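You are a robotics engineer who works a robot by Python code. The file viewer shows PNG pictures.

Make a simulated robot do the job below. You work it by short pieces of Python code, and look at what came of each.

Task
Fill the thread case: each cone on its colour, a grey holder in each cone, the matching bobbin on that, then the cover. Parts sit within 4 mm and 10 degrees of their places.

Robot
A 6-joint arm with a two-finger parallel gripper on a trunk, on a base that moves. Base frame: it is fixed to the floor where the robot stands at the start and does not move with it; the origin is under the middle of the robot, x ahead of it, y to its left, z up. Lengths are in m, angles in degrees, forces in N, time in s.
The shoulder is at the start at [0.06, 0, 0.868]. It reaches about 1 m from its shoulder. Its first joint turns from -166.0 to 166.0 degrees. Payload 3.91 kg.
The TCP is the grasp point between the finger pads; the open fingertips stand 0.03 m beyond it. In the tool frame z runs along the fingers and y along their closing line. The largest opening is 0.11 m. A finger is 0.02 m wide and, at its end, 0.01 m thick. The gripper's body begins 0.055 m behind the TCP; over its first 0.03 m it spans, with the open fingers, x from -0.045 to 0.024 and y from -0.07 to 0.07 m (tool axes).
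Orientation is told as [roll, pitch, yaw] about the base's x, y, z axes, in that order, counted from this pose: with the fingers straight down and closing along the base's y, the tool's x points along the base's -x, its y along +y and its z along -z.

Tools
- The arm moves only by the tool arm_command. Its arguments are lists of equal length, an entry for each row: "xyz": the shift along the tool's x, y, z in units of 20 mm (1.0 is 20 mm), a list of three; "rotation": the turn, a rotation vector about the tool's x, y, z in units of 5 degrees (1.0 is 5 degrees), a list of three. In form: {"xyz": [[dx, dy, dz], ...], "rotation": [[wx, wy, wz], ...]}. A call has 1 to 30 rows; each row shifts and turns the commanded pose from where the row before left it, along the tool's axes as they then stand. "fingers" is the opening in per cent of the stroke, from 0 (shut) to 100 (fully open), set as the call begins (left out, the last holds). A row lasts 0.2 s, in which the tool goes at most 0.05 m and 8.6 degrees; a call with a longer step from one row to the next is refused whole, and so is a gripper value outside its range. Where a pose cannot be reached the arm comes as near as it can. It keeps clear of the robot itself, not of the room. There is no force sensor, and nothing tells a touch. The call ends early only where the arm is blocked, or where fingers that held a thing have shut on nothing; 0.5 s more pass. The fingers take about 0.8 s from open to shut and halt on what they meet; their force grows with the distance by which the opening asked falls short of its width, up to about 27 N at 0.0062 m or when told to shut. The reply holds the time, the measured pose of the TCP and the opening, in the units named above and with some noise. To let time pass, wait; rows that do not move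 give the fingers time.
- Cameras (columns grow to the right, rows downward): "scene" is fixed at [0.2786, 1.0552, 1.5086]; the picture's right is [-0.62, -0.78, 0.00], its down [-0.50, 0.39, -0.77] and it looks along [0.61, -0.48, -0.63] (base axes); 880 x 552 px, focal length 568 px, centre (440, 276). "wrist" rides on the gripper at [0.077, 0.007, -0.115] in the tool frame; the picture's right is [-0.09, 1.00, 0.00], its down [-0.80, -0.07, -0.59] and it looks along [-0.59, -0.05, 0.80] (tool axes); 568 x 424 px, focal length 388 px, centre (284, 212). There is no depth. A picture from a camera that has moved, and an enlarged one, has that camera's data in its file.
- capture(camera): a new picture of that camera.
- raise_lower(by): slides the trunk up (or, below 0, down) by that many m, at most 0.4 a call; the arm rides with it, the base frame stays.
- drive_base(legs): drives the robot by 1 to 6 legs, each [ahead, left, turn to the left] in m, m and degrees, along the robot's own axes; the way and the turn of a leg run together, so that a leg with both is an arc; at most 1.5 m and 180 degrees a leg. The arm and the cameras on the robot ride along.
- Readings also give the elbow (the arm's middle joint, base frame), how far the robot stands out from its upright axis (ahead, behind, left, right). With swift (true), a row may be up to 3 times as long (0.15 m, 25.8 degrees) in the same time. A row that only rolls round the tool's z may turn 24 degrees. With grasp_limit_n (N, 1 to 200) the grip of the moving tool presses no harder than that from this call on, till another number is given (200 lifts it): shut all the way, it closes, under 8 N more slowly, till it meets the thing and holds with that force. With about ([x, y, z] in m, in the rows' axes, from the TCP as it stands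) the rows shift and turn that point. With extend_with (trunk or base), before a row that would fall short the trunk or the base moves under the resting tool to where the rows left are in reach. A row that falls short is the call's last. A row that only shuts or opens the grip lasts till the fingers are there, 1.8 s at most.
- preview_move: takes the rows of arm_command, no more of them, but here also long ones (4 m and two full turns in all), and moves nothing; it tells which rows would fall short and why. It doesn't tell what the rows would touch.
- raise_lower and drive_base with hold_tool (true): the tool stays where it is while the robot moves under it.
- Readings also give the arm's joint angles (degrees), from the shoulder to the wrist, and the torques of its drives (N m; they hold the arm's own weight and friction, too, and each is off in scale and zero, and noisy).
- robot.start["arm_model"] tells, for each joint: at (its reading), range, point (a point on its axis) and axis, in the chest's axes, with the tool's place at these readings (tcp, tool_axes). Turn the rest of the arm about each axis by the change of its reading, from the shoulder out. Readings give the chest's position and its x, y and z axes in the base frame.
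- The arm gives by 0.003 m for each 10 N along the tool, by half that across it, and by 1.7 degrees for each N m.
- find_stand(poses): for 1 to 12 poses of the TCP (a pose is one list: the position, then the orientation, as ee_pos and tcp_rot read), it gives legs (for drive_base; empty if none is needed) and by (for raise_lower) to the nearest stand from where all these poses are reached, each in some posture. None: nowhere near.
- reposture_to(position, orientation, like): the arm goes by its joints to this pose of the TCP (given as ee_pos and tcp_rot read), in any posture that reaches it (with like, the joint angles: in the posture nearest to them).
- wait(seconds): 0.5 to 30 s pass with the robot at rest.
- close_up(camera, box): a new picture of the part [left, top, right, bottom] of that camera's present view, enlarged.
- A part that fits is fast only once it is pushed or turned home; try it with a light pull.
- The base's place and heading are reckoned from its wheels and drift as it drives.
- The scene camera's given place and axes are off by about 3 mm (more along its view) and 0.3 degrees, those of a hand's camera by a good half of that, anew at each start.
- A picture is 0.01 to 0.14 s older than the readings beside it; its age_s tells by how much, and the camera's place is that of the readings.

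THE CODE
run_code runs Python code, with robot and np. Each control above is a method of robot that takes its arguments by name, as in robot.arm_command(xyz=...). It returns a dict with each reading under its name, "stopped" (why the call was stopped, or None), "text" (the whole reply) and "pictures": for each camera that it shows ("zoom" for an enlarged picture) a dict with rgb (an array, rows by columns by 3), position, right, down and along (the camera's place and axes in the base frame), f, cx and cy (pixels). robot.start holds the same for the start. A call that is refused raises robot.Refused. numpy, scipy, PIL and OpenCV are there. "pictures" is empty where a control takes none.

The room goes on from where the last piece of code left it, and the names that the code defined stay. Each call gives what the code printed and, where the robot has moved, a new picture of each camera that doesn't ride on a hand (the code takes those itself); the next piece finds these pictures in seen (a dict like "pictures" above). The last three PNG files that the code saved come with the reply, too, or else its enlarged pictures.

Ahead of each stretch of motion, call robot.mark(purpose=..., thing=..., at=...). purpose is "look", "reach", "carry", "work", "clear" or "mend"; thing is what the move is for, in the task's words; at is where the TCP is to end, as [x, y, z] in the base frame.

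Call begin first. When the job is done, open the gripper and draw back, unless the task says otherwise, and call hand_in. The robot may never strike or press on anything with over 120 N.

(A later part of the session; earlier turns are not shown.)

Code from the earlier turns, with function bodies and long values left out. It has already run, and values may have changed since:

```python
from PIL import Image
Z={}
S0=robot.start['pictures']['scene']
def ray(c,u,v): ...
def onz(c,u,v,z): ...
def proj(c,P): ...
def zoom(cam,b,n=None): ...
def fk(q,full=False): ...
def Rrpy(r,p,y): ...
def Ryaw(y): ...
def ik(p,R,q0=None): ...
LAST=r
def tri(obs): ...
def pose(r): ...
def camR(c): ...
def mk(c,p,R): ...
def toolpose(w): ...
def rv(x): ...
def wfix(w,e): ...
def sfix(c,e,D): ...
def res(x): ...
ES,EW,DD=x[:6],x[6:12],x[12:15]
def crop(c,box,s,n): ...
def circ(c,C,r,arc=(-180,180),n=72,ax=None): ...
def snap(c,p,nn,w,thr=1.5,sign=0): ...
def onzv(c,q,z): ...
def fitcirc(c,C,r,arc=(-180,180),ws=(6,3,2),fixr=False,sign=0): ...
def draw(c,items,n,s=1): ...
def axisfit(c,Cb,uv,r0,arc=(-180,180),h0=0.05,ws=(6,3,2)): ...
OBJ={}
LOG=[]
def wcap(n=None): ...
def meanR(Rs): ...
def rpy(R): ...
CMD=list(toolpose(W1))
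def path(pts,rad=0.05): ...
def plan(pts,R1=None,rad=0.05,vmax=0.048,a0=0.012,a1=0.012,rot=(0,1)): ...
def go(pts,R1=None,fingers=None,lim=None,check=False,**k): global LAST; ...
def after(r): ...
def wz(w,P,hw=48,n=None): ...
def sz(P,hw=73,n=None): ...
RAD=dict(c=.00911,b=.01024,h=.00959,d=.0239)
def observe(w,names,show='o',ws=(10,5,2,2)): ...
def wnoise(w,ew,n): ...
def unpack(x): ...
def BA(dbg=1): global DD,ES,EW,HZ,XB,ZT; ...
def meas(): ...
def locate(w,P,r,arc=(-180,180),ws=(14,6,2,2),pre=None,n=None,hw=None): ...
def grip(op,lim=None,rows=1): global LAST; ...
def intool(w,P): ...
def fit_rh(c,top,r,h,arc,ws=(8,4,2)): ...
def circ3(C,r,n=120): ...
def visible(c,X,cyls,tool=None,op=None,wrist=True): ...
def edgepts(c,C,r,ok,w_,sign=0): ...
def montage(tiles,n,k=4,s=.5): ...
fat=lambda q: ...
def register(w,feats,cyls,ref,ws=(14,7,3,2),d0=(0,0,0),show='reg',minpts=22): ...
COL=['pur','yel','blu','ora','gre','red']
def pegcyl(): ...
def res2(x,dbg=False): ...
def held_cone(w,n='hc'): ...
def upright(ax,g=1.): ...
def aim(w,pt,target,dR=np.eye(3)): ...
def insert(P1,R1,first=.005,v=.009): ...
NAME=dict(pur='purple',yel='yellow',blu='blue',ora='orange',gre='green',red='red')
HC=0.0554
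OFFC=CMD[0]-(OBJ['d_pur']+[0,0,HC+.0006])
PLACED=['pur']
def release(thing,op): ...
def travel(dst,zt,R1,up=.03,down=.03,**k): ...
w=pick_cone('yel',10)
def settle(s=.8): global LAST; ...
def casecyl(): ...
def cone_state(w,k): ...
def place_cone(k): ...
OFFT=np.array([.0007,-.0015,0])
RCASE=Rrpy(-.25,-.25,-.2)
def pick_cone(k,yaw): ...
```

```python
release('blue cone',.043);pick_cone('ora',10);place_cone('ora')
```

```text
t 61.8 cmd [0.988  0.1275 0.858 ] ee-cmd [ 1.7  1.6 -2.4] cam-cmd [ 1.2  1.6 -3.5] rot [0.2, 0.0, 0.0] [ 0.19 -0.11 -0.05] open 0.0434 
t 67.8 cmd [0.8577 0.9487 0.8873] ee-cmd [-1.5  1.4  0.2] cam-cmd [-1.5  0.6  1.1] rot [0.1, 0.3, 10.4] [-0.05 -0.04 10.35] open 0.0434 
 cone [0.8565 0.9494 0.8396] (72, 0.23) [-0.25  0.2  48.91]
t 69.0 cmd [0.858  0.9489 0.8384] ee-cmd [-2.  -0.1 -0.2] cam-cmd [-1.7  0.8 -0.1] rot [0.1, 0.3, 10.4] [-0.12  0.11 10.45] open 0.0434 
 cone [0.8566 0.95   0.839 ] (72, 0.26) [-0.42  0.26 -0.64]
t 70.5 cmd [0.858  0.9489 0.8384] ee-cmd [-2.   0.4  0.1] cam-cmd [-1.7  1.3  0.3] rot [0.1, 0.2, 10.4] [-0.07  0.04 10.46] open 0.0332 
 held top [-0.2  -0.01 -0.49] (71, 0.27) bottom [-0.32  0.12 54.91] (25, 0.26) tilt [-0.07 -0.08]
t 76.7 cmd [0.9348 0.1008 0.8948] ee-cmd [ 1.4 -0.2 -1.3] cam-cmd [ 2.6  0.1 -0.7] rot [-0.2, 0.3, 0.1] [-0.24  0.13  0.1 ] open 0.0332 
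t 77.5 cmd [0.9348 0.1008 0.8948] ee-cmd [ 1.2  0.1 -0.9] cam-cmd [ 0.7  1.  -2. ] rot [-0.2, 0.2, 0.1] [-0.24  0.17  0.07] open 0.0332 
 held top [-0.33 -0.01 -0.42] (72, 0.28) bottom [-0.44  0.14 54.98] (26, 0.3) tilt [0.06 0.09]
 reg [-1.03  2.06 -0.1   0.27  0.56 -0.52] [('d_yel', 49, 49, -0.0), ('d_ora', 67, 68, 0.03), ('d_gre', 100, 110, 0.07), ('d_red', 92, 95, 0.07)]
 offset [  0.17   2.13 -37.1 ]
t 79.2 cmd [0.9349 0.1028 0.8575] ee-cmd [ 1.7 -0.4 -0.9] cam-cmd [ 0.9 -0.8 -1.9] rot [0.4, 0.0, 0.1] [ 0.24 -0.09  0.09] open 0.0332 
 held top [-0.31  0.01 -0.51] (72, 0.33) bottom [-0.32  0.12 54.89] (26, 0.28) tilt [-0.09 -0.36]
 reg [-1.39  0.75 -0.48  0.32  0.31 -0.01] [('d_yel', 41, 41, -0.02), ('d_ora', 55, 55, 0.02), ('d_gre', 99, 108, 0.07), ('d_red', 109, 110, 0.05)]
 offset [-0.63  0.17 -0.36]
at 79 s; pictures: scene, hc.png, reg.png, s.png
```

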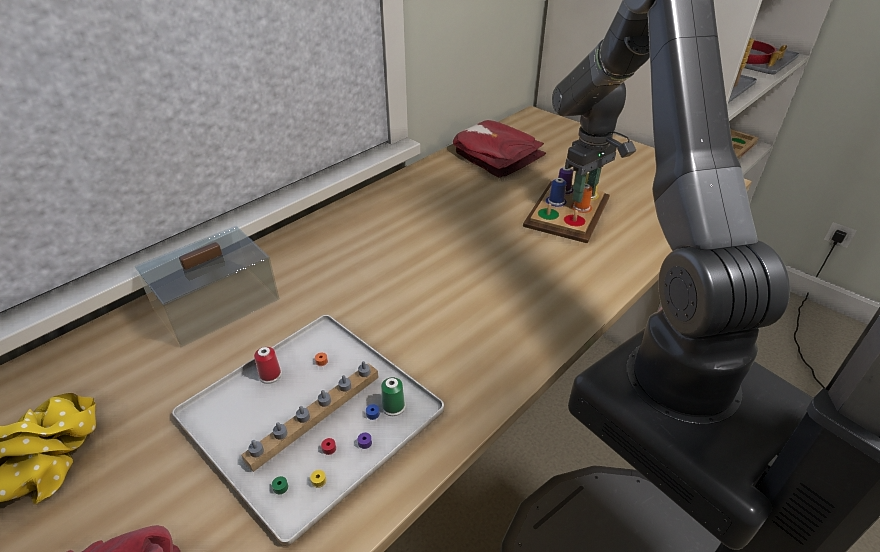

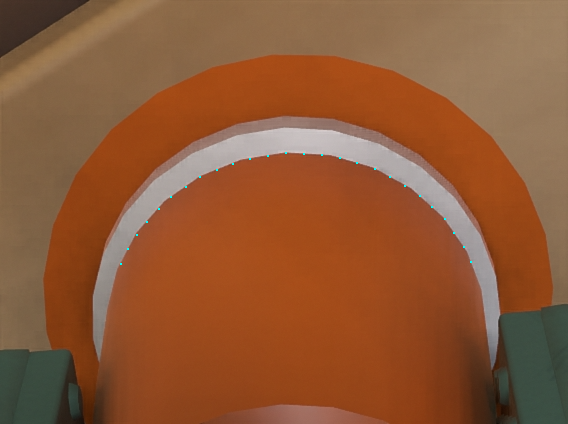

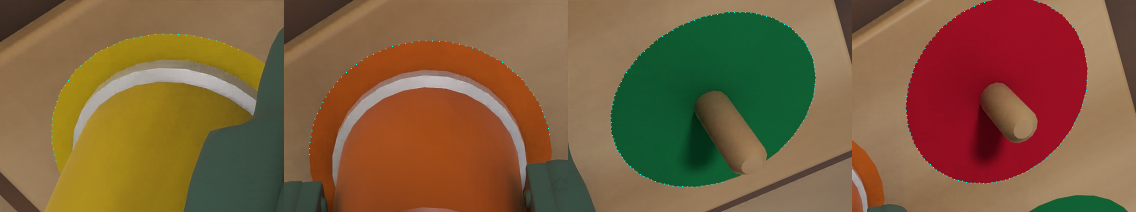

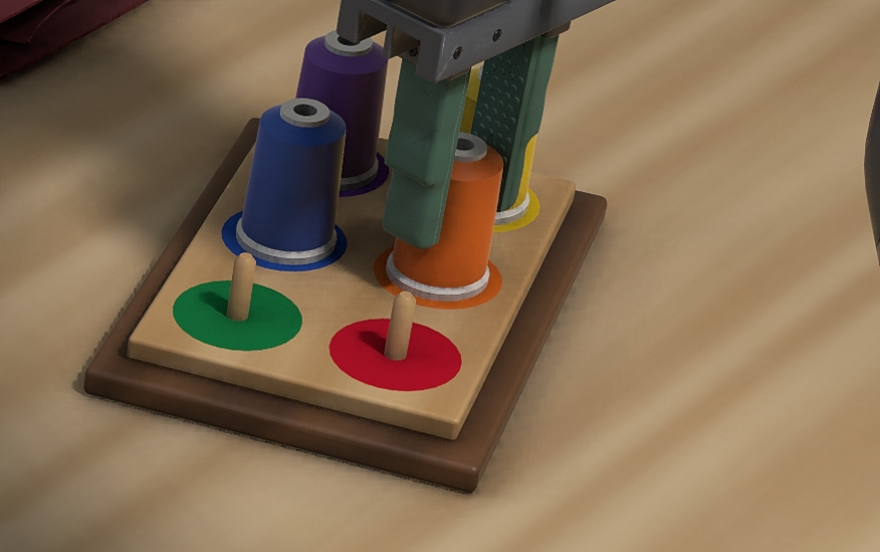

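```python
OFFC=OFFC+[0,.001,-.001];RCASE=Rrpy(-.1,-.3,-.2)
release('orange cone',.043);pick_cone('gre',10);place_cone('gre')
```

```text
t 80.8 cmd [0.9349 0.1028 0.8575] ee-cmd [ 0.6  0.9 -1.6] cam-cmd [ 0.7  1.5 -1.7] rot [0.4, 0.1, 0.1] [ 0.19 -0.07  0.09] open 0.043 
t 86.2 cmd [0.7534 0.7506 0.8873] ee-cmd [-2.1  1.1  1.9] cam-cmd [ 0.3 -0.5  0.8] rot [0.2, 0.2, 10.0] [ 0.19 -0.01 10.  ] open 0.043 
 cone [0.7537 0.7509 0.8389] (72, 0.22) [-0.12  0.62 49.24]
t 87.5 cmd [0.7534 0.7514 0.8381] ee-cmd [-1.8  1.1  1.1] cam-cmd [-0.8  1.3  0.2] rot [0.2, 0.3, 10.1] [0.04 0.07 9.98] open 0.043 
 cone [0.7532 0.753  0.8389] (72, 0.26) [-0.62  0.22 -0.55]
t 89.2 cmd [0.7534 0.7514 0.8381] ee-cmd [-1.6  1.5  1.3] cam-cmd [-0.7  0.3 -0.8] rot [0.0, 0.2, 10.0] [-0.13  0.13 10.1 ] open 0.0335 
 held top [-0.92 -0.01 -0.31] (72, 0.25) bottom [-1.03  0.04 55.09] (25, 0.3) tilt [0.01 0.08]
t 95.0 cmd [0.9624 0.1821 0.8938] ee-cmd [ 0.3  1.8 -1.8] cam-cmd [ 1.8  0.5 -1.8] rot [0.2, 0.0, 0.2] [0.12 0.03 0.13] open 0.0334 
t 95.8 cmd [0.9624 0.1821 0.8938] ee-cmd [ 0.4  1.7 -1.8] cam-cmd [ 1.9  0.5 -1.8] rot [0.2, 0.0, 0.2] [0.12 0.03 0.13] open 0.0334 
 held top [-1.01 -0.   -0.35] (71, 0.23) bottom [-1.1   0.01 55.05] (26, 0.28) tilt [-0.06 -0.13]
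 reg [ 0.27  0.43  0.11 -0.64 -0.12  0.43] [('d_pur', 46, 47, 0.05), ('d_yel', 24, 31, 0.13), ('d_blu', 49, 50, 0.06), ('d_ora', 61, 77, 0.05), ('d_gre', 68, 70, 0.07), ('d_red', 37, 48, 0.13)]
 offset [ -0.56  -0.21 -35.97]
t 97.5 cmd [0.9619 0.182  0.8576] ee-cmd [ 0.9  1.5 -0.1] cam-cmd [ 2.2  0.9 -1.2] rot [0.2, 0.1, 0.1] [0.04 0.02 0.13] open 0.0335 
 held top [-0.95  0.   -0.42] (72, 0.28) bottom [-1.14  0.02 54.98] (26, 0.28) tilt [-0.18 -0.06]
 reg [ 0.87  0.97  0.04 -3.28 -0.18 -0.47] [('d_pur', 43, 43, 0.0), ('d_blu', 42, 42, 0.06), ('d_ora', 68, 77, 0.06), ('d_gre', 50, 53, 0.09), ('d_red', 53, 62, 0.1)]
 offset [ 0.15  0.05 -0.53]
at 98 s; pictures: scene, hc.png, reg.png, s.png
```

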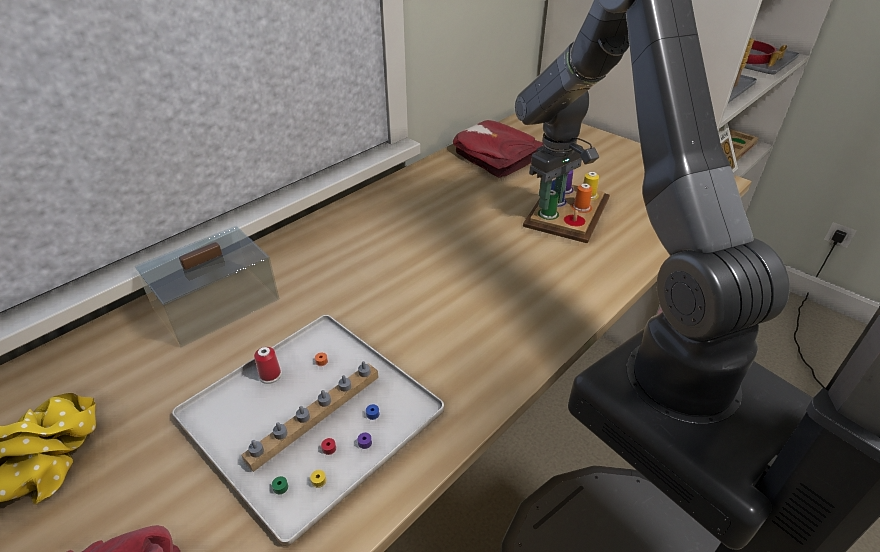

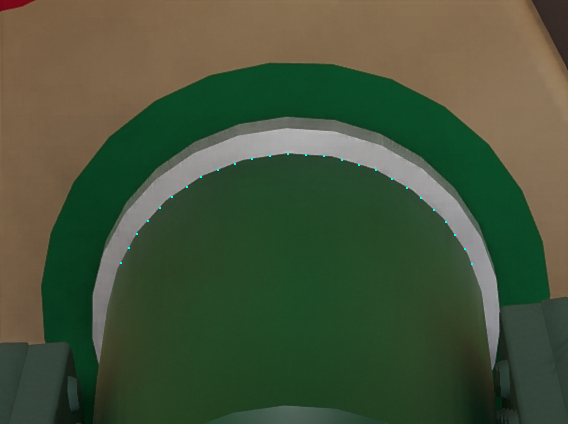

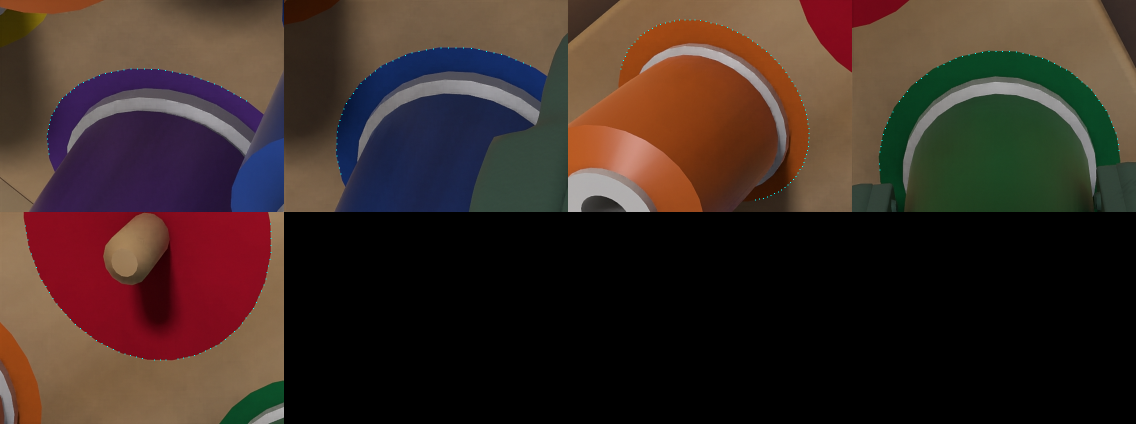

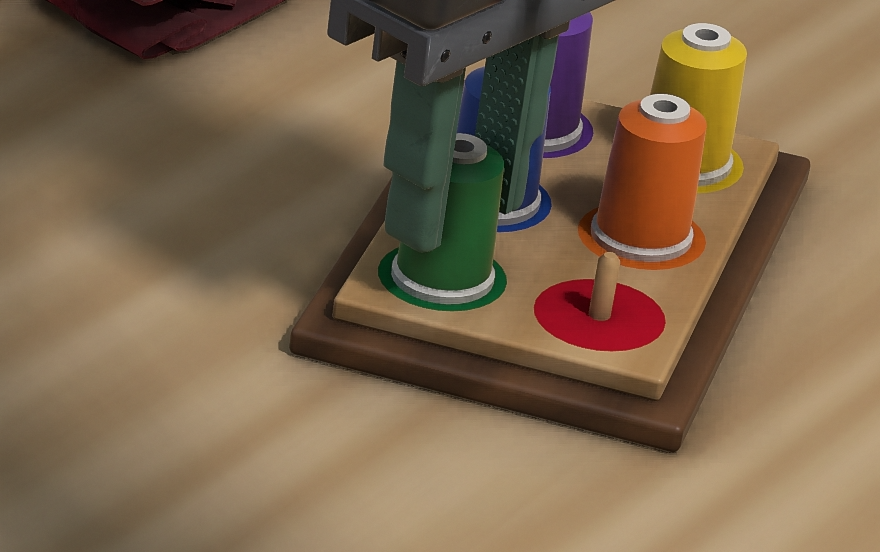

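```python
release('green cone',.043);pick_cone('red',10);place_cone('red')
```

```text
t 98.3 cmd [0.9619 0.182  0.8576] ee-cmd [ 0.8  1.5 -3. ] cam-cmd [ 1.6  1.1 -3.7] rot [0.0, 0.1, 0.1] [-0.03  0.07  0.09] open 0.0435 
t 103.6 cmd [0.9316 0.8736 0.8873] ee-cmd [-1.9  1.   1.2] cam-cmd [-1.4  0.1 -1.6] rot [-0.1, 0.3, 10.0] [-0.16  0.29  9.94] open 0.0435 
 cone [0.9303 0.8744 0.8381] (72, 0.22) [-0.54  0.85 47.61]
t 104.9 cmd [0.9318 0.8743 0.8397] ee-cmd [-1.8  1.2  0.6] cam-cmd [-1.6  1.5  0.8] rot [-0.1, 0.3, 10.0] [-0.11  0.14 10.1 ] open 0.0435 
 cone [0.93   0.8753 0.8398] (72, 0.25) [ 0.24 -0.52  0.71]
t 106.9 cmd [0.9318 0.8743 0.8397] ee-cmd [-1.8  0.3 -0.2] cam-cmd [-1.5  0.3  0.1] rot [0.2, 0.1, 10.1] [ 0.05 -0.05 10.  ] open 0.0334 
 held top [0.33 0.   0.17] (72, 0.27) bottom [ 0.25  0.01 55.57] (26, 0.26) tilt [-0.12 -0.08]
t 112.9 cmd [0.9085 0.1557 0.8938] ee-cmd [ 1.1  1.1 -1.4] cam-cmd [ 1.4  0.1 -2. ] rot [0.1, 0.0, 0.2] [-0.07 -0.13  0.07] open 0.0334 
t 113.7 cmd [0.9085 0.1557 0.8938] ee-cmd [ 1.   1.1 -1.4] cam-cmd [ 1.4  0.1 -2. ] rot [0.1, 0.0, 0.2] [-0.07 -0.12  0.07] open 0.0334 
 held top [0.28 0.   0.13] (72, 0.29) bottom [ 0.2   0.03 55.53] (26, 0.29) tilt [-0.2   0.04]
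 reg [-0.06  0.5   0.27  0.27  0.08 -0.92] [('d_yel', 47, 47, 0.0), ('d_ora', 49, 49, 0.0), ('d_red', 68, 68, 0.0)]
 offset [  0.78   0.45 -35.17]
t 115.8 cmd [0.9095 0.1561 0.8584] ee-cmd [0.7 0.4 0.2] cam-cmd [ 1.1 -0.  -2.1] rot [0.1, 0.1, 0.2] [-0.04 -0.04  0.19] open 0.0334 
 held top [0.17 0.   0.21] (72, 0.26) bottom [ 0.23  0.06 55.61] (26, 0.27) tilt [ 0.02 -0.02]
 reg [-0.16  0.76 -0.28  0.09  0.06  0.84] [('d_yel', 43, 43, -0.0), ('d_ora', 42, 42, 0.0), ('d_red', 58, 58, 0.0)]
 offset [ 0.15  0.32 -0.22]
at 116 s; pictures: scene, hc.png, reg.png, s.png
```

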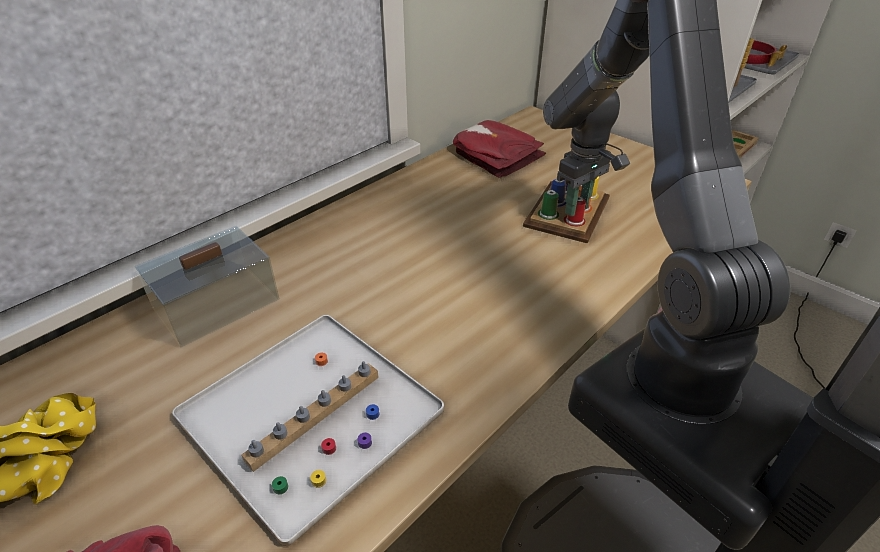

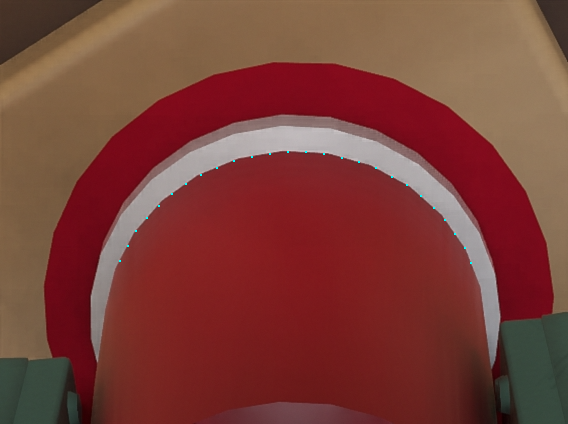

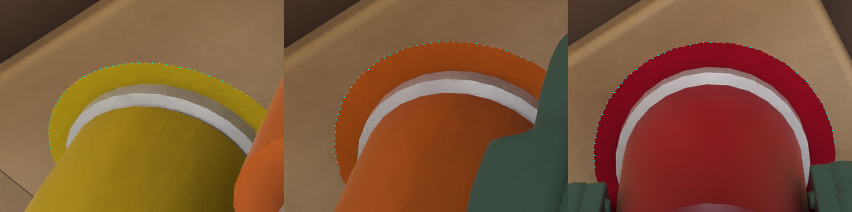

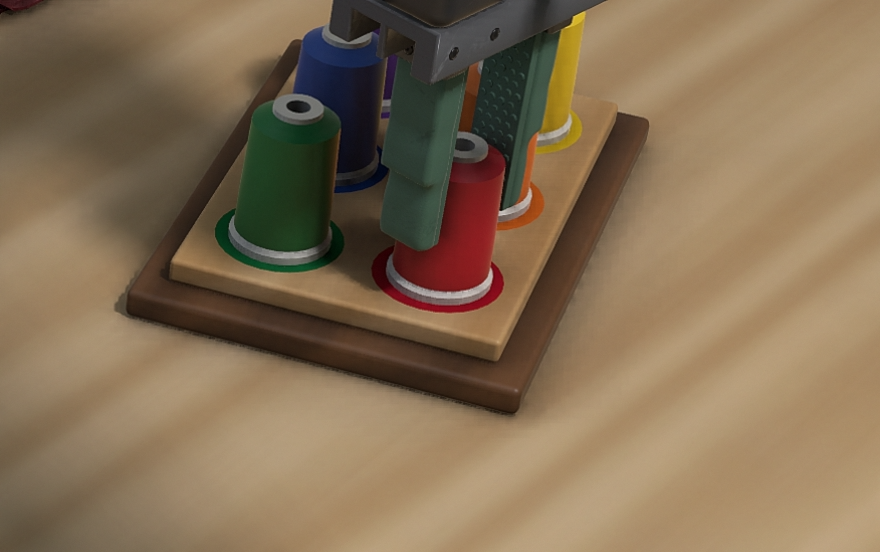

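```python
release('red cone',.043)
P=OBJ['h_5'];robot.mark(purpose='reach',thing='grey holder',at=(P+[0,0,.022]).tolist())
w=travel(P+OFFT+[0,0,.05],.925,Rrpy(0,-.1,55),up=.03,down=.04)
C,e=locate(w,P,.0095,ws=(25,12,6,2,2),n='l');print(' holder',C,e,intool(w,C))
Image.fromarray(w['rgb']).save('w.png');sz(OBJ['d_blu']+[-.03,-.01,.03],n='s')
```

```text
t 116.6 cmd [0.9095 0.1561 0.8584] ee-cmd [ 1.9  0.4 -1.7] cam-cmd [ 0.5 -0.  -1.8] rot [0.0, 0.2, 0.3] [-0.    0.02  0.12] open 0.0431 
t 121.8 cmd [0.8255 0.7564 0.8621] ee-cmd [-1.4  1.3  0.5] cam-cmd [-0.7  1.7  0.1] rot [0.3, 0.0, 55.1] [ 0.21 -0.13 55.08] open 0.0431 
 holder [0.8249 0.7589 0.8116] (69, 0.32) [-0.62  0.11 50.51]
at 122 s; pictures: scene, l.png, w.png, s.png
```

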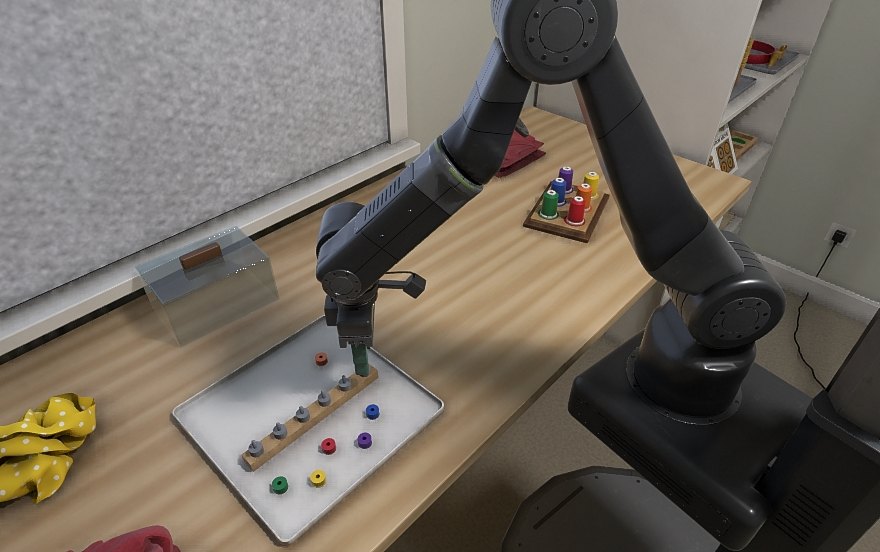

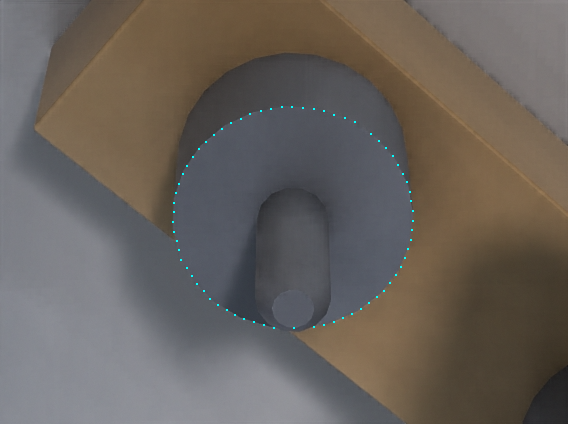

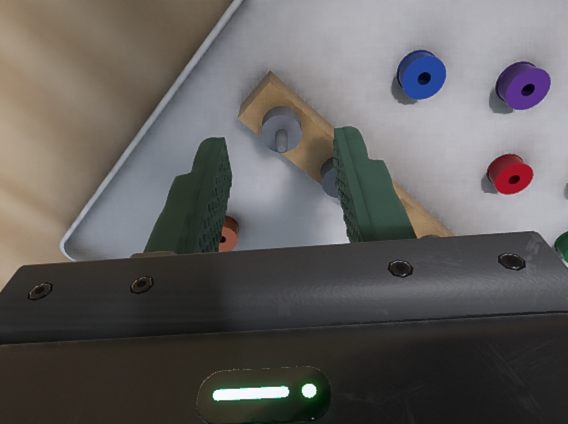

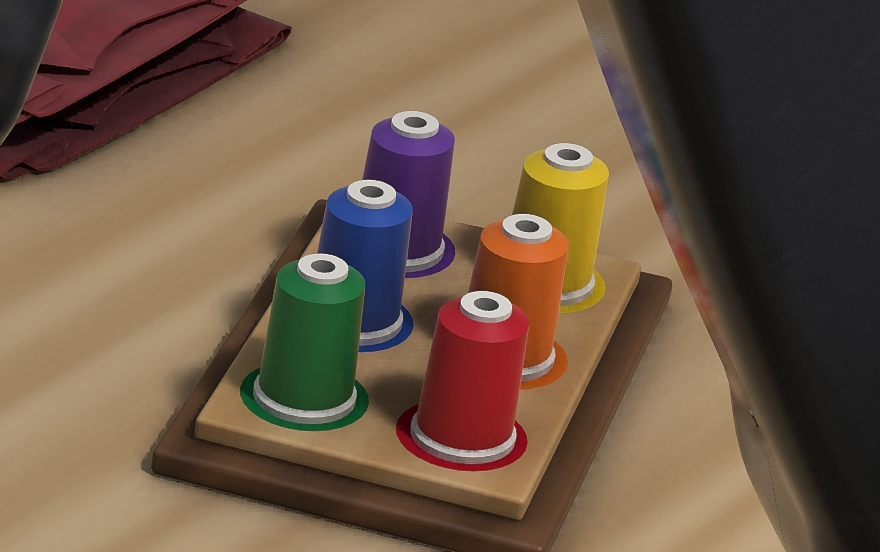

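```python
c=sfix(Z['s'],ES,DD)
for k in COL:
    P=OBJ['d_'+k]+[0,0,.0556];C1,r,q,e=fitcirc(c,P,.0044,ws=(4,2,2));C2,r2,q,e2=fitcirc(c,C1-[0,0,.00606],.01592,[(-110,110)],ws=(2,2))
    print(k,(C1-P)*1e3,r*1e3,e,(C2-C1)*1e3,r2*1e3,e2);OBJ['t_'+k]=C1
GH=.022
w=go([CMD[0]+C+[0,0,GH]-toolpose(w)[0]],a0=.008,a1=.006,fingers=.032)
C,e=locate(w,OBJ['h_5'],.0095,ws=(25,12,6,2,2),n='l');print(' holder',C,e,intool(w,C))
z=wz(w,C,48);c=wfix(z,EW)
print('bottom',fit_rh(c,C,.0095,.011,(-75,75),(6,3,2)))
print('tip',fit_rh(c,C,.0015,-.0153,(-180,180),(6,3,2)))
assert np.abs(intool(w,C)-[0,0,22]).max()<2
w=grip(0,10)
C,e=locate(w,C,.0095,ws=(25,12,6,2,2),n='l2');print(' holder',C,e,intool(w,C));sz(C,n='s')
```

```text
pur [-0.0603 -0.4359  0.    ] 4.347310122749758 (72, 0.08) [ 0.0391 -0.1009 -6.06  ] 15.98678017017056 (42, 0.16)
yel [ 0.2544 -1.1105  0.    ] 4.316971623988218 (72, 0.0) [-0.0376 -0.0967 -6.06  ] 15.979025836406764 (44, 0.15)
blu [ 0.0168 -0.8871  0.    ] 4.330017843137805 (72, 0.0) [ 0.0056 -0.0977 -6.06  ] 15.997948473422184 (42, 0.17)
ora [ 0.9011 -0.9101  0.    ] 4.3246652737545555 (72, 0.07) [ 0.0482 -0.0913 -6.06  ] 16.01553436127663 (44, 0.11)
gre [ 0.3798 -0.523   0.    ] 4.358702369955371 (72, 0.09) [ 0.0484 -0.0723 -6.06  ] 16.0307412034194 (42, 0.22)
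red [ 0.0908 -0.8406  0.    ] 4.347358493555931 (72, 0.06) [ 0.064  -0.0724 -6.06  ] 15.999585143590858 (44, 0.19)
t 123.6 cmd [0.8257 0.7572 0.8336] ee-cmd [-1.5  1.   1.4] cam-cmd [-0.4  0.5  0.6] rot [0.2, -0.2, 54.9] [ 0.1  -0.37 54.97] open 0.0313 
 holder [0.8247 0.7582 0.8125] (66, 0.31) [ 0.11  0.7  21.71]
bottom (np.float64(0.009483540920744923), np.float64(0.010994086610215052), np.float64(0.09068447555019607), 50)
tip (np.float64(0.0015820674784102237), np.float64(-0.01512684992060547), np.float64(0.2745219739606437), 109)
t 125.3 cmd [0.8257 0.7572 0.8336] ee-cmd [-1.3  1.   1.5] cam-cmd [1.1 1.4 0.7] rot [0.2, 0.2, 55.0] [ 0.07  0.14 54.98] open 0.0178 
 holder [0.8267 0.7587 0.8126] (57, 0.33) [-0.05  0.03 21.66]
at 125 s; pictures: scene, l.png, l2.png, s.png
```

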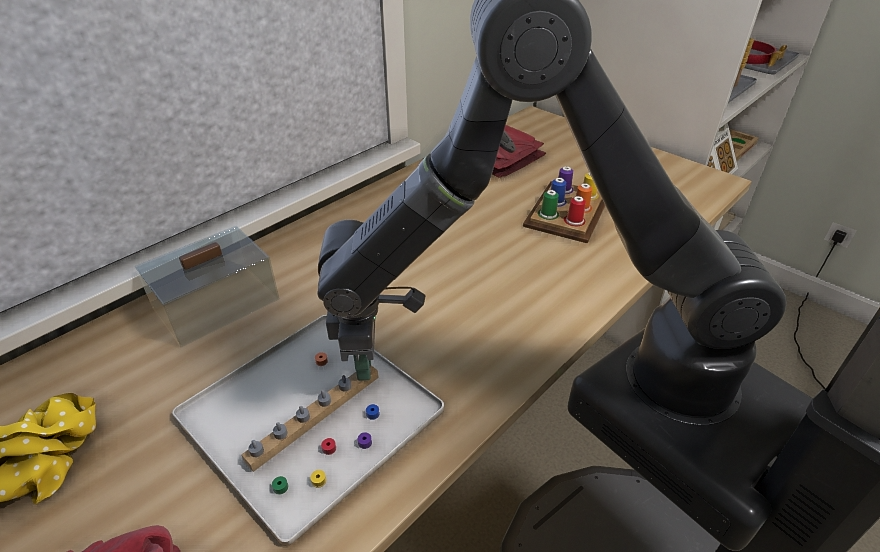

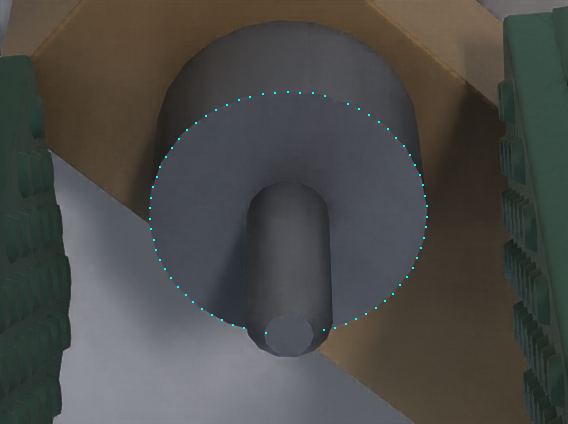

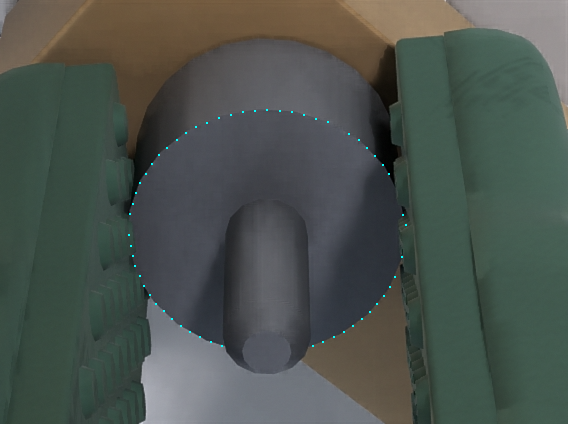

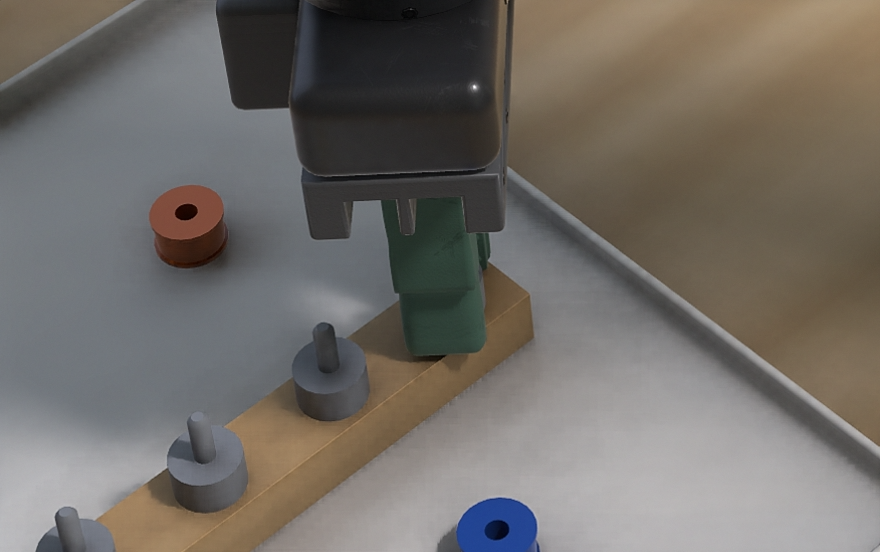

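```python
c=sfix(S0,ES,DD)
for k in COL:
    P=OBJ['t_'+k];zt_=OBJ['d_'+k][2]+.056;OBJ['t_'+k]=c['position']+(P-c['position'])*(zt_-c['position'][2])/(P[2]-c['position'][2])
HOLD=[];BOB=[]
def held_holder(w,n='hh',P=None):
    p,R=toolpose(w)
    top,e=locate(w,p+R@[0,0,GH] if P is None else P,.0095,arc=[(-155,-110),(-75,75),(110,155)],ws=(25,12,6,2,2))
    z=wz(w,top,48);c=wfix(z,EW)
    B,_,q1,e1=fitcirc(c,top-[0,0,.011],.00949,(-60,60),ws=(8,4,2),fixr=True)
    Tp,_,q2,e2=fitcirc(c,top+[0,0,.01513],.00158,ws=(8,4,2),fixr=True)
    a1=(top-B)/.011;a2=(Tp-top)/.01513;ax=(Tp-B)/np.linalg.norm(Tp-B)
    if n: draw(z,fat(np.r_[q1,q2,circ(c,top,.0095)[0]]),n)
    print(' held',intool(w,top),e,e1,e2,'tilt',np.degrees(a1[:2]).round(2),np.degrees(a2[:2]).round(2))
    return top,ax
def stackcyl():
    c=[]
    for k in COL:
        T=OBJ['t_'+k];c+=[(T,.0205,T[2]-.056,T[2]-.051),(T,.018,T[2]-.056,T[2]-.02),(T,.017,T[2]-.02,T[2]-.0065),(T,.0098,T[2]-.006,T[2]-.0005)]
        if k in HOLD: c+=[(T,.0105,T[2],T[2]+.0105),(T,.004,T[2],T[2]+.027)]
        if k in BOB: c+=[(T,.0115,T[2]+.011,T[2]+.0225)]
    return c
def conefeats(k,w):
    f=[]
    for j in COL:
        T=OBJ['t_'+j]
        if np.linalg.norm(T-OBJ['t_'+k])>.09: continue
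        f.append(('s_'+j,T-[0,0,.00606],.01592))
        if j not in HOLD: f.append(('t_'+j,T,.009))
    return f+[('d_'+k,OBJ['d_'+k],RAD['d']+.00004)]
def holder_state(w,k):
    top,ax=held_holder(w);bot=top-ax*.011
    xr,F,Q=register(w,conefeats(k,w),stackcyl()+[(top,.0105,top[2]-.012,top[2]+.001),(top,.005,top[2]-.028,top[2]+.016)],OBJ['t_'+k],ws=(22,10,4,2,2),minpts=18)
    T=OBJ['t_'+k]+xr[:3];print(' offset',((T-bot)*1e3).round(2));return top,bot,ax,T
k='pur';dst=OBJ['t_'+k]+[0,0,.011+GH];robot.mark(purpose='carry',thing='grey holder',at=dst.tolist())
travel(dst+OFFC+[0,0,.026],.955,RCASE,a0=.006);w=settle()
top,bot,ax,T=holder_state(w,k);sz(bot,n='s')
```

```text
t 131.2 cmd [1.0145 0.0745 0.9174] ee-cmd [ 1.8  2.8 -2.4] cam-cmd [ 2.6  0.8 -2.7] rot [0.1, -0.2, 0.1] [-0.03 -0.22 -0.  ] open 0.0178 
t 132.0 cmd [1.0145 0.0745 0.9174] ee-cmd [ 1.7  2.6 -2.4] cam-cmd [ 2.6  0.7 -2.7] rot [0.1, -0.1, 0.1] [-0.   -0.21  0.  ] open 0.0178 
 held [ 0.05  0.03 21.46] (45, 0.39) (24, 0.31) (53, 0.41) tilt [-0.02  0.08] [-0.23  0.09]
 reg [ 0.45  0.14  0.46  0.49  0.61 -0.7 ] [('s_pur', 67, 67, 0.02), ('t_pur', 70, 70, -0.01), ('s_yel', 54, 54, 0.06), ('t_yel', 67, 67, 0.02), ('s_blu', 120, 120, 0.02), ('t_blu', 120, 120, -0.0), ('d_pur', 73, 78, 0.06)]
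 offset [ -0.03  -0.58 -24.94]
at 132 s; pictures: scene, hh.png, reg.png, s.png
```

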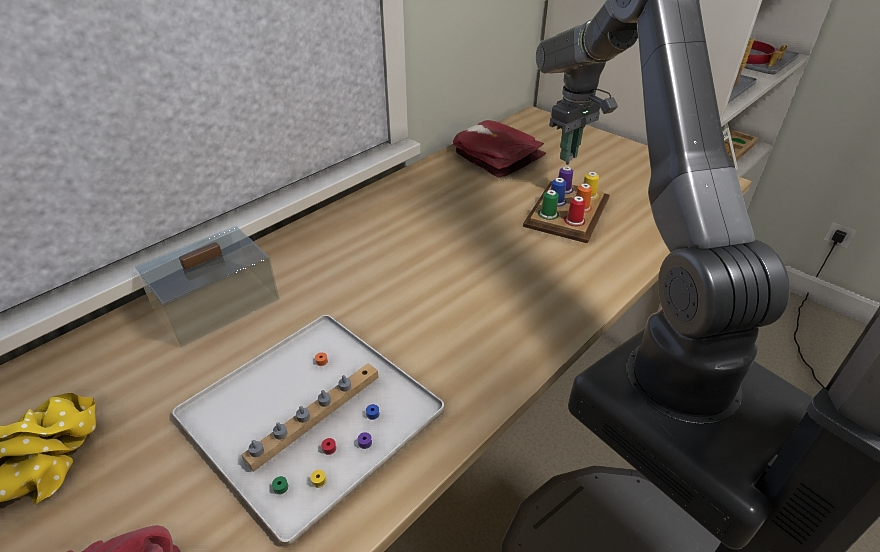

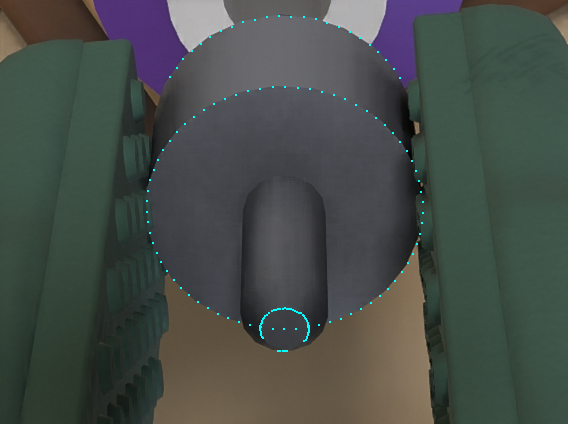

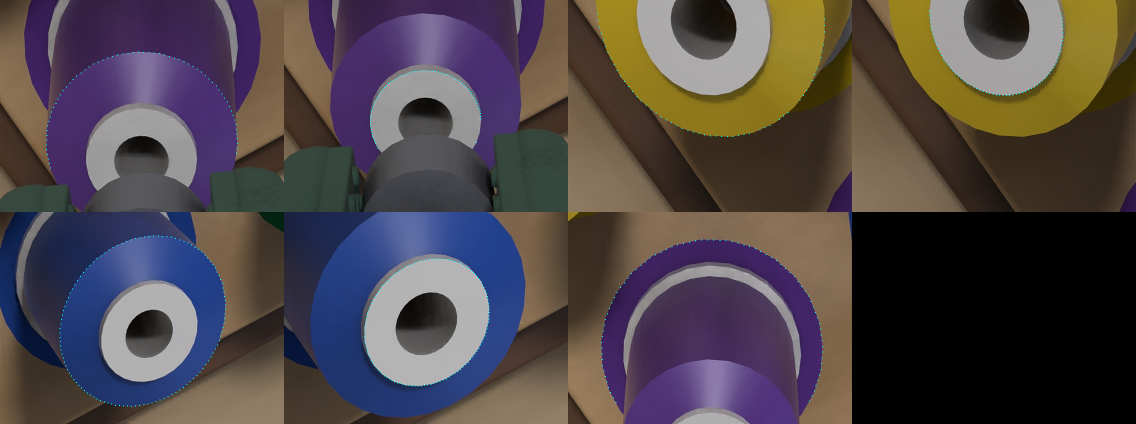

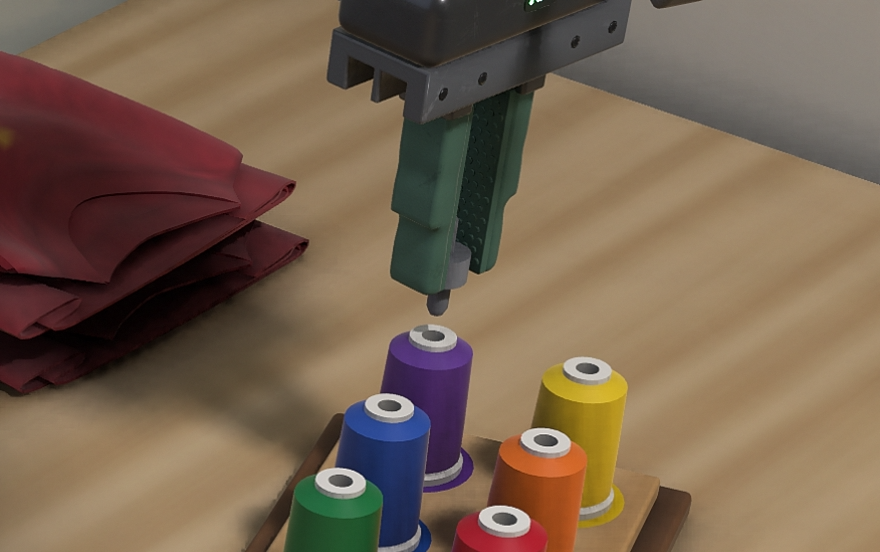

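```python
w=insert(*aim(w,bot,T-[0,0,.0001]),v=.007)
top,bot,ax,T=holder_state(w,k);sz(bot,n='s');print(LOG[-2]['r']['joint torques'],LAST['joint torques'])
```

```text
t 133.6 cmd [1.0145 0.0739 0.8923] ee-cmd [ 1.6  2.2 -0.8] cam-cmd [ 1.9  1.3 -2.5] rot [0.1, -0.1, 0.1] [-0.08 -0.21  0.05] open 0.0178 
 held [ 0.1   0.03 21.37] (47, 0.32) (23, 0.27) (54, 0.46) tilt [-0.02  0.19] [-0.25  0.21]
 reg [ 0.06  1.43 -0.03 -0.63  0.61  0.72] [('s_pur', 14, 14, -0.02), ('s_yel', 72, 72, 0.05), ('t_yel', 88, 88, -0.0), ('s_blu', 120, 120, 0.04), ('t_blu', 120, 120, 0.0), ('d_pur', 69, 74, 0.07)]
 offset [ 0.32  0.73 -0.64]
[-0.33, -19.47, 0.05, -11.72, -1.26, -0.21, -0.26] [-0.45, -19.36, 0.29, -11.7, -1.26, -0.23, -0.24]
at 134 s; pictures: scene, hh.png, reg.png, s.png
```

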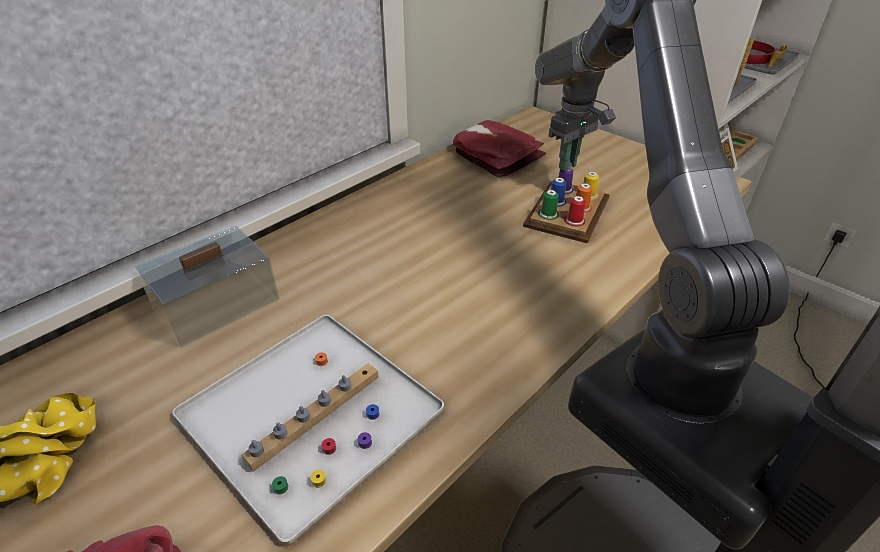

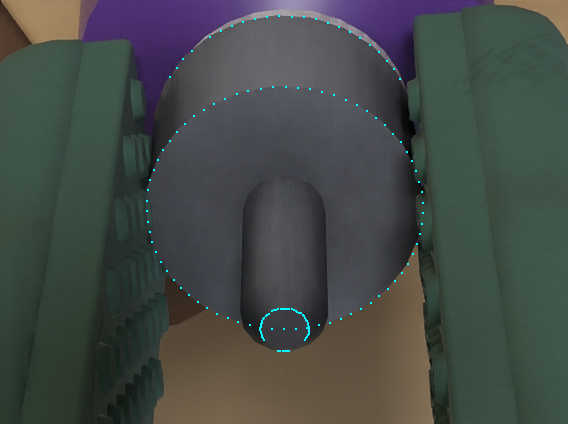

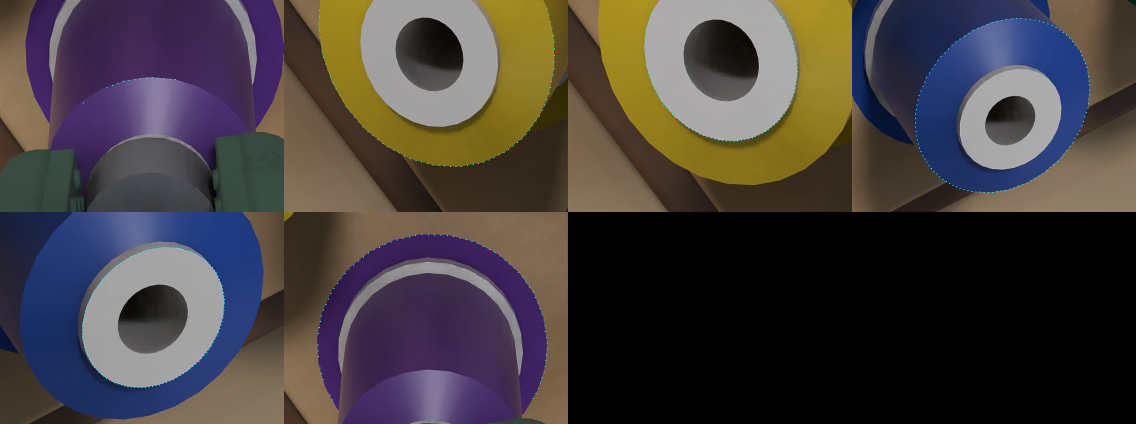

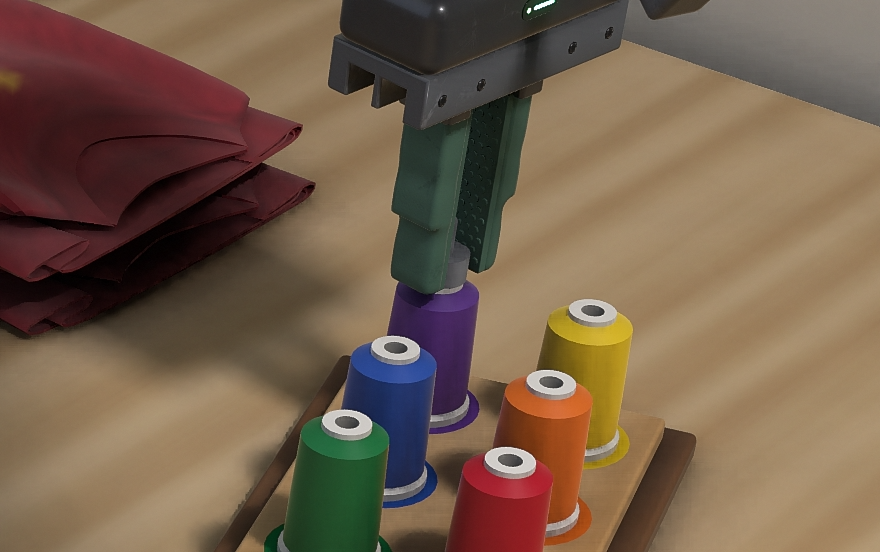

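```python
def pick_holder(i):
    P=OBJ['h_%d'%i];robot.mark(purpose='reach',thing='grey holder',at=(P+[0,0,GH]).tolist())
    w=travel2(P+OFFT+[0,0,.05],.955,.905,Rrpy(0,-.1,55),up=.03,down=.04)
    C,e=locate(w,P,.0095,ws=(25,12,6,2,2),n='l');print(' holder',C,e,intool(w,C))
    assert e[0]>50 and np.abs(C-P).max()<.004
    w=go([CMD[0]+C+[0,0,GH]-toolpose(w)[0]],a0=.008,a1=.006)
    C,e=locate(w,toolpose(w)[0]-[0,0,GH],.0095,ws=(25,12,6,2,2),n='l');print(' holder',C,e,intool(w,C))
    assert e[0]>45 and np.abs(intool(w,C)-[0,0,22]).max()<2
    w=grip(0,10);assert .016<LAST['opening']<.020
def travel2(dst,z0,z1,R1,up=.03,down=.03,**k):
    a=np.r_[CMD[0][:2],z0];b=np.r_[dst[:2],z1]
    return go([a,b,dst],R1,rad=[(up,.07),(.07,down)],rot=(.1,.9),a1=.009,**k)
def place_holder(k):
    dst=OBJ['t_'+k]+[0,0,.011+GH];robot.mark(purpose='carry',thing='grey holder',at=dst.tolist())
    travel2(dst+OFFC+[0,0,.026],.915,.96,RCASE,a0=.006);w=settle(.5)
    top,bot,ax,T=holder_state(w,k)
    assert np.abs((T-bot)[:2]).max()<.003 and np.abs(T-OBJ['t_'+k]).max()<.003 and ax[2]>np.cos(np.radians(2))
    w=insert(*aim(w,bot,T-[0,0,.0005]),v=.007)
    top,bot,ax,T=holder_state(w,k);sz(bot,n='s')
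    assert np.abs(T-bot).max()<.0015
    HOLD.append(k)
w=release('grey holder',.032);holder_state(w,'pur');HOLD.append('pur')
pick_holder(4);place_holder('yel')
```

```text
t 134.4 cmd [1.0145 0.0739 0.8923] ee-cmd [ 1.8  1.9 -0.8] cam-cmd [ 2.   1.  -2.5] rot [0.1, -0.1, 0.1] [-0.02 -0.16  0.05] open 0.0319 
 held [-0.25  0.29 22.03] (46, 0.3) (23, 0.28) (50, 0.5) tilt [ 0.14 -0.02] [0.01 0.15]
 reg [-0.08  1.51  0.02 -0.58  0.6   0.72] [('s_pur', 17, 17, -0.02), ('s_yel', 72, 72, 0.04), ('t_yel', 87, 87, -0.0), ('s_blu', 120, 120, 0.03), ('t_blu', 120, 120, 0.0), ('d_pur', 70, 74, 0.07)]
 offset [-0.21  0.81  0.04]
t 140.0 cmd [0.8196 0.7961 0.8621] ee-cmd [-0.3  0.9  0.1] cam-cmd [ 0.3  0.3 -0.4] rot [0.0, 0.1, 55.2] [ 0.04  0.07 55.15] open 0.0319 
 holder [0.8193 0.7978 0.8115] (69, 0.24) [-0.88  1.24 50.18]
t 141.4 cmd [0.819  0.7975 0.8339] ee-cmd [-0.6  0.5  0.8] cam-cmd [-1.1 -0.9  0.1] rot [0.0, 0.1, 55.2] [ 0.13  0.06 55.24] open 0.0319 
 holder [0.8179 0.7964 0.8119] (63, 0.3) [ 0.13 -0.07 22.05]
t 143.7 cmd [0.819  0.7975 0.8339] ee-cmd [-1.4  0.9  0.9] cam-cmd [-0.6  1.  -0.8] rot [0.1, 0.2, 55.2] [ 0.13  0.18 55.26] open 0.018 
t 149.8 cmd [0.9609 0.0474 0.9174] ee-cmd [ 1.3  0.7 -1.7] cam-cmd [ 0.1 -0.9 -2. ] rot [0.1, 0.1, -0.1] [ 0.14  0.06 -0.29] open 0.018 
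t 150.3 cmd [0.9609 0.0474 0.9174] ee-cmd [ 1.4  0.6 -1.8] cam-cmd [ 0.1 -1.  -2. ] rot [0.1, 0.1, -0.1] [ 0.14  0.05 -0.29] open 0.018 
 held [ 0.64  0.01 22.18] (47, 0.32) (23, 0.26) (53, 0.48) tilt [ 0.15 -0.14] [ 0.06 -0.07]
 reg [-1.48 -0.3   0.03 -0.27  1.37 -1.34] [('s_yel', 62, 62, 0.02), ('t_yel', 55, 55, -0.02), ('s_blu', 120, 120, 0.05), ('t_blu', 120, 120, 0.01), ('s_ora', 119, 119, 0.05), ('t_ora', 119, 119, -0.0), ('d_yel', 73, 79, 0.03)]
 offset [  1.21   0.54 -25.39]
t 151.7 cmd [0.9621 0.048  0.8915] ee-cmd [ 3.3  1.6 -1.7] cam-cmd [ 2.5 -0.3 -1.6] rot [0.1, 0.1, -0.1] [ 0.14  0.09 -0.23] open 0.018 
 held [ 0.62  0.02 22.21] (47, 0.31) (24, 0.25) (52, 0.41) tilt [ 0.22 -0.11] [ 0.08 -0.1 ]
 reg [ 0.38  0.26 -0.    0.18  1.27 -1.2 ] [('s_yel', 17, 17, 0.02), ('t_yel', 29, 29, 0.06), ('s_blu', 119, 119, 0.03), ('t_blu', 120, 120, 0.0), ('s_ora', 119, 119, 0.05), ('t_ora', 120, 120, 0.0), ('d_yel', 74, 78, 0.03)]
 offset [-0.55 -0.06  0.17]
at 152 s; pictures: scene, hh.png, reg.png, s.png
```

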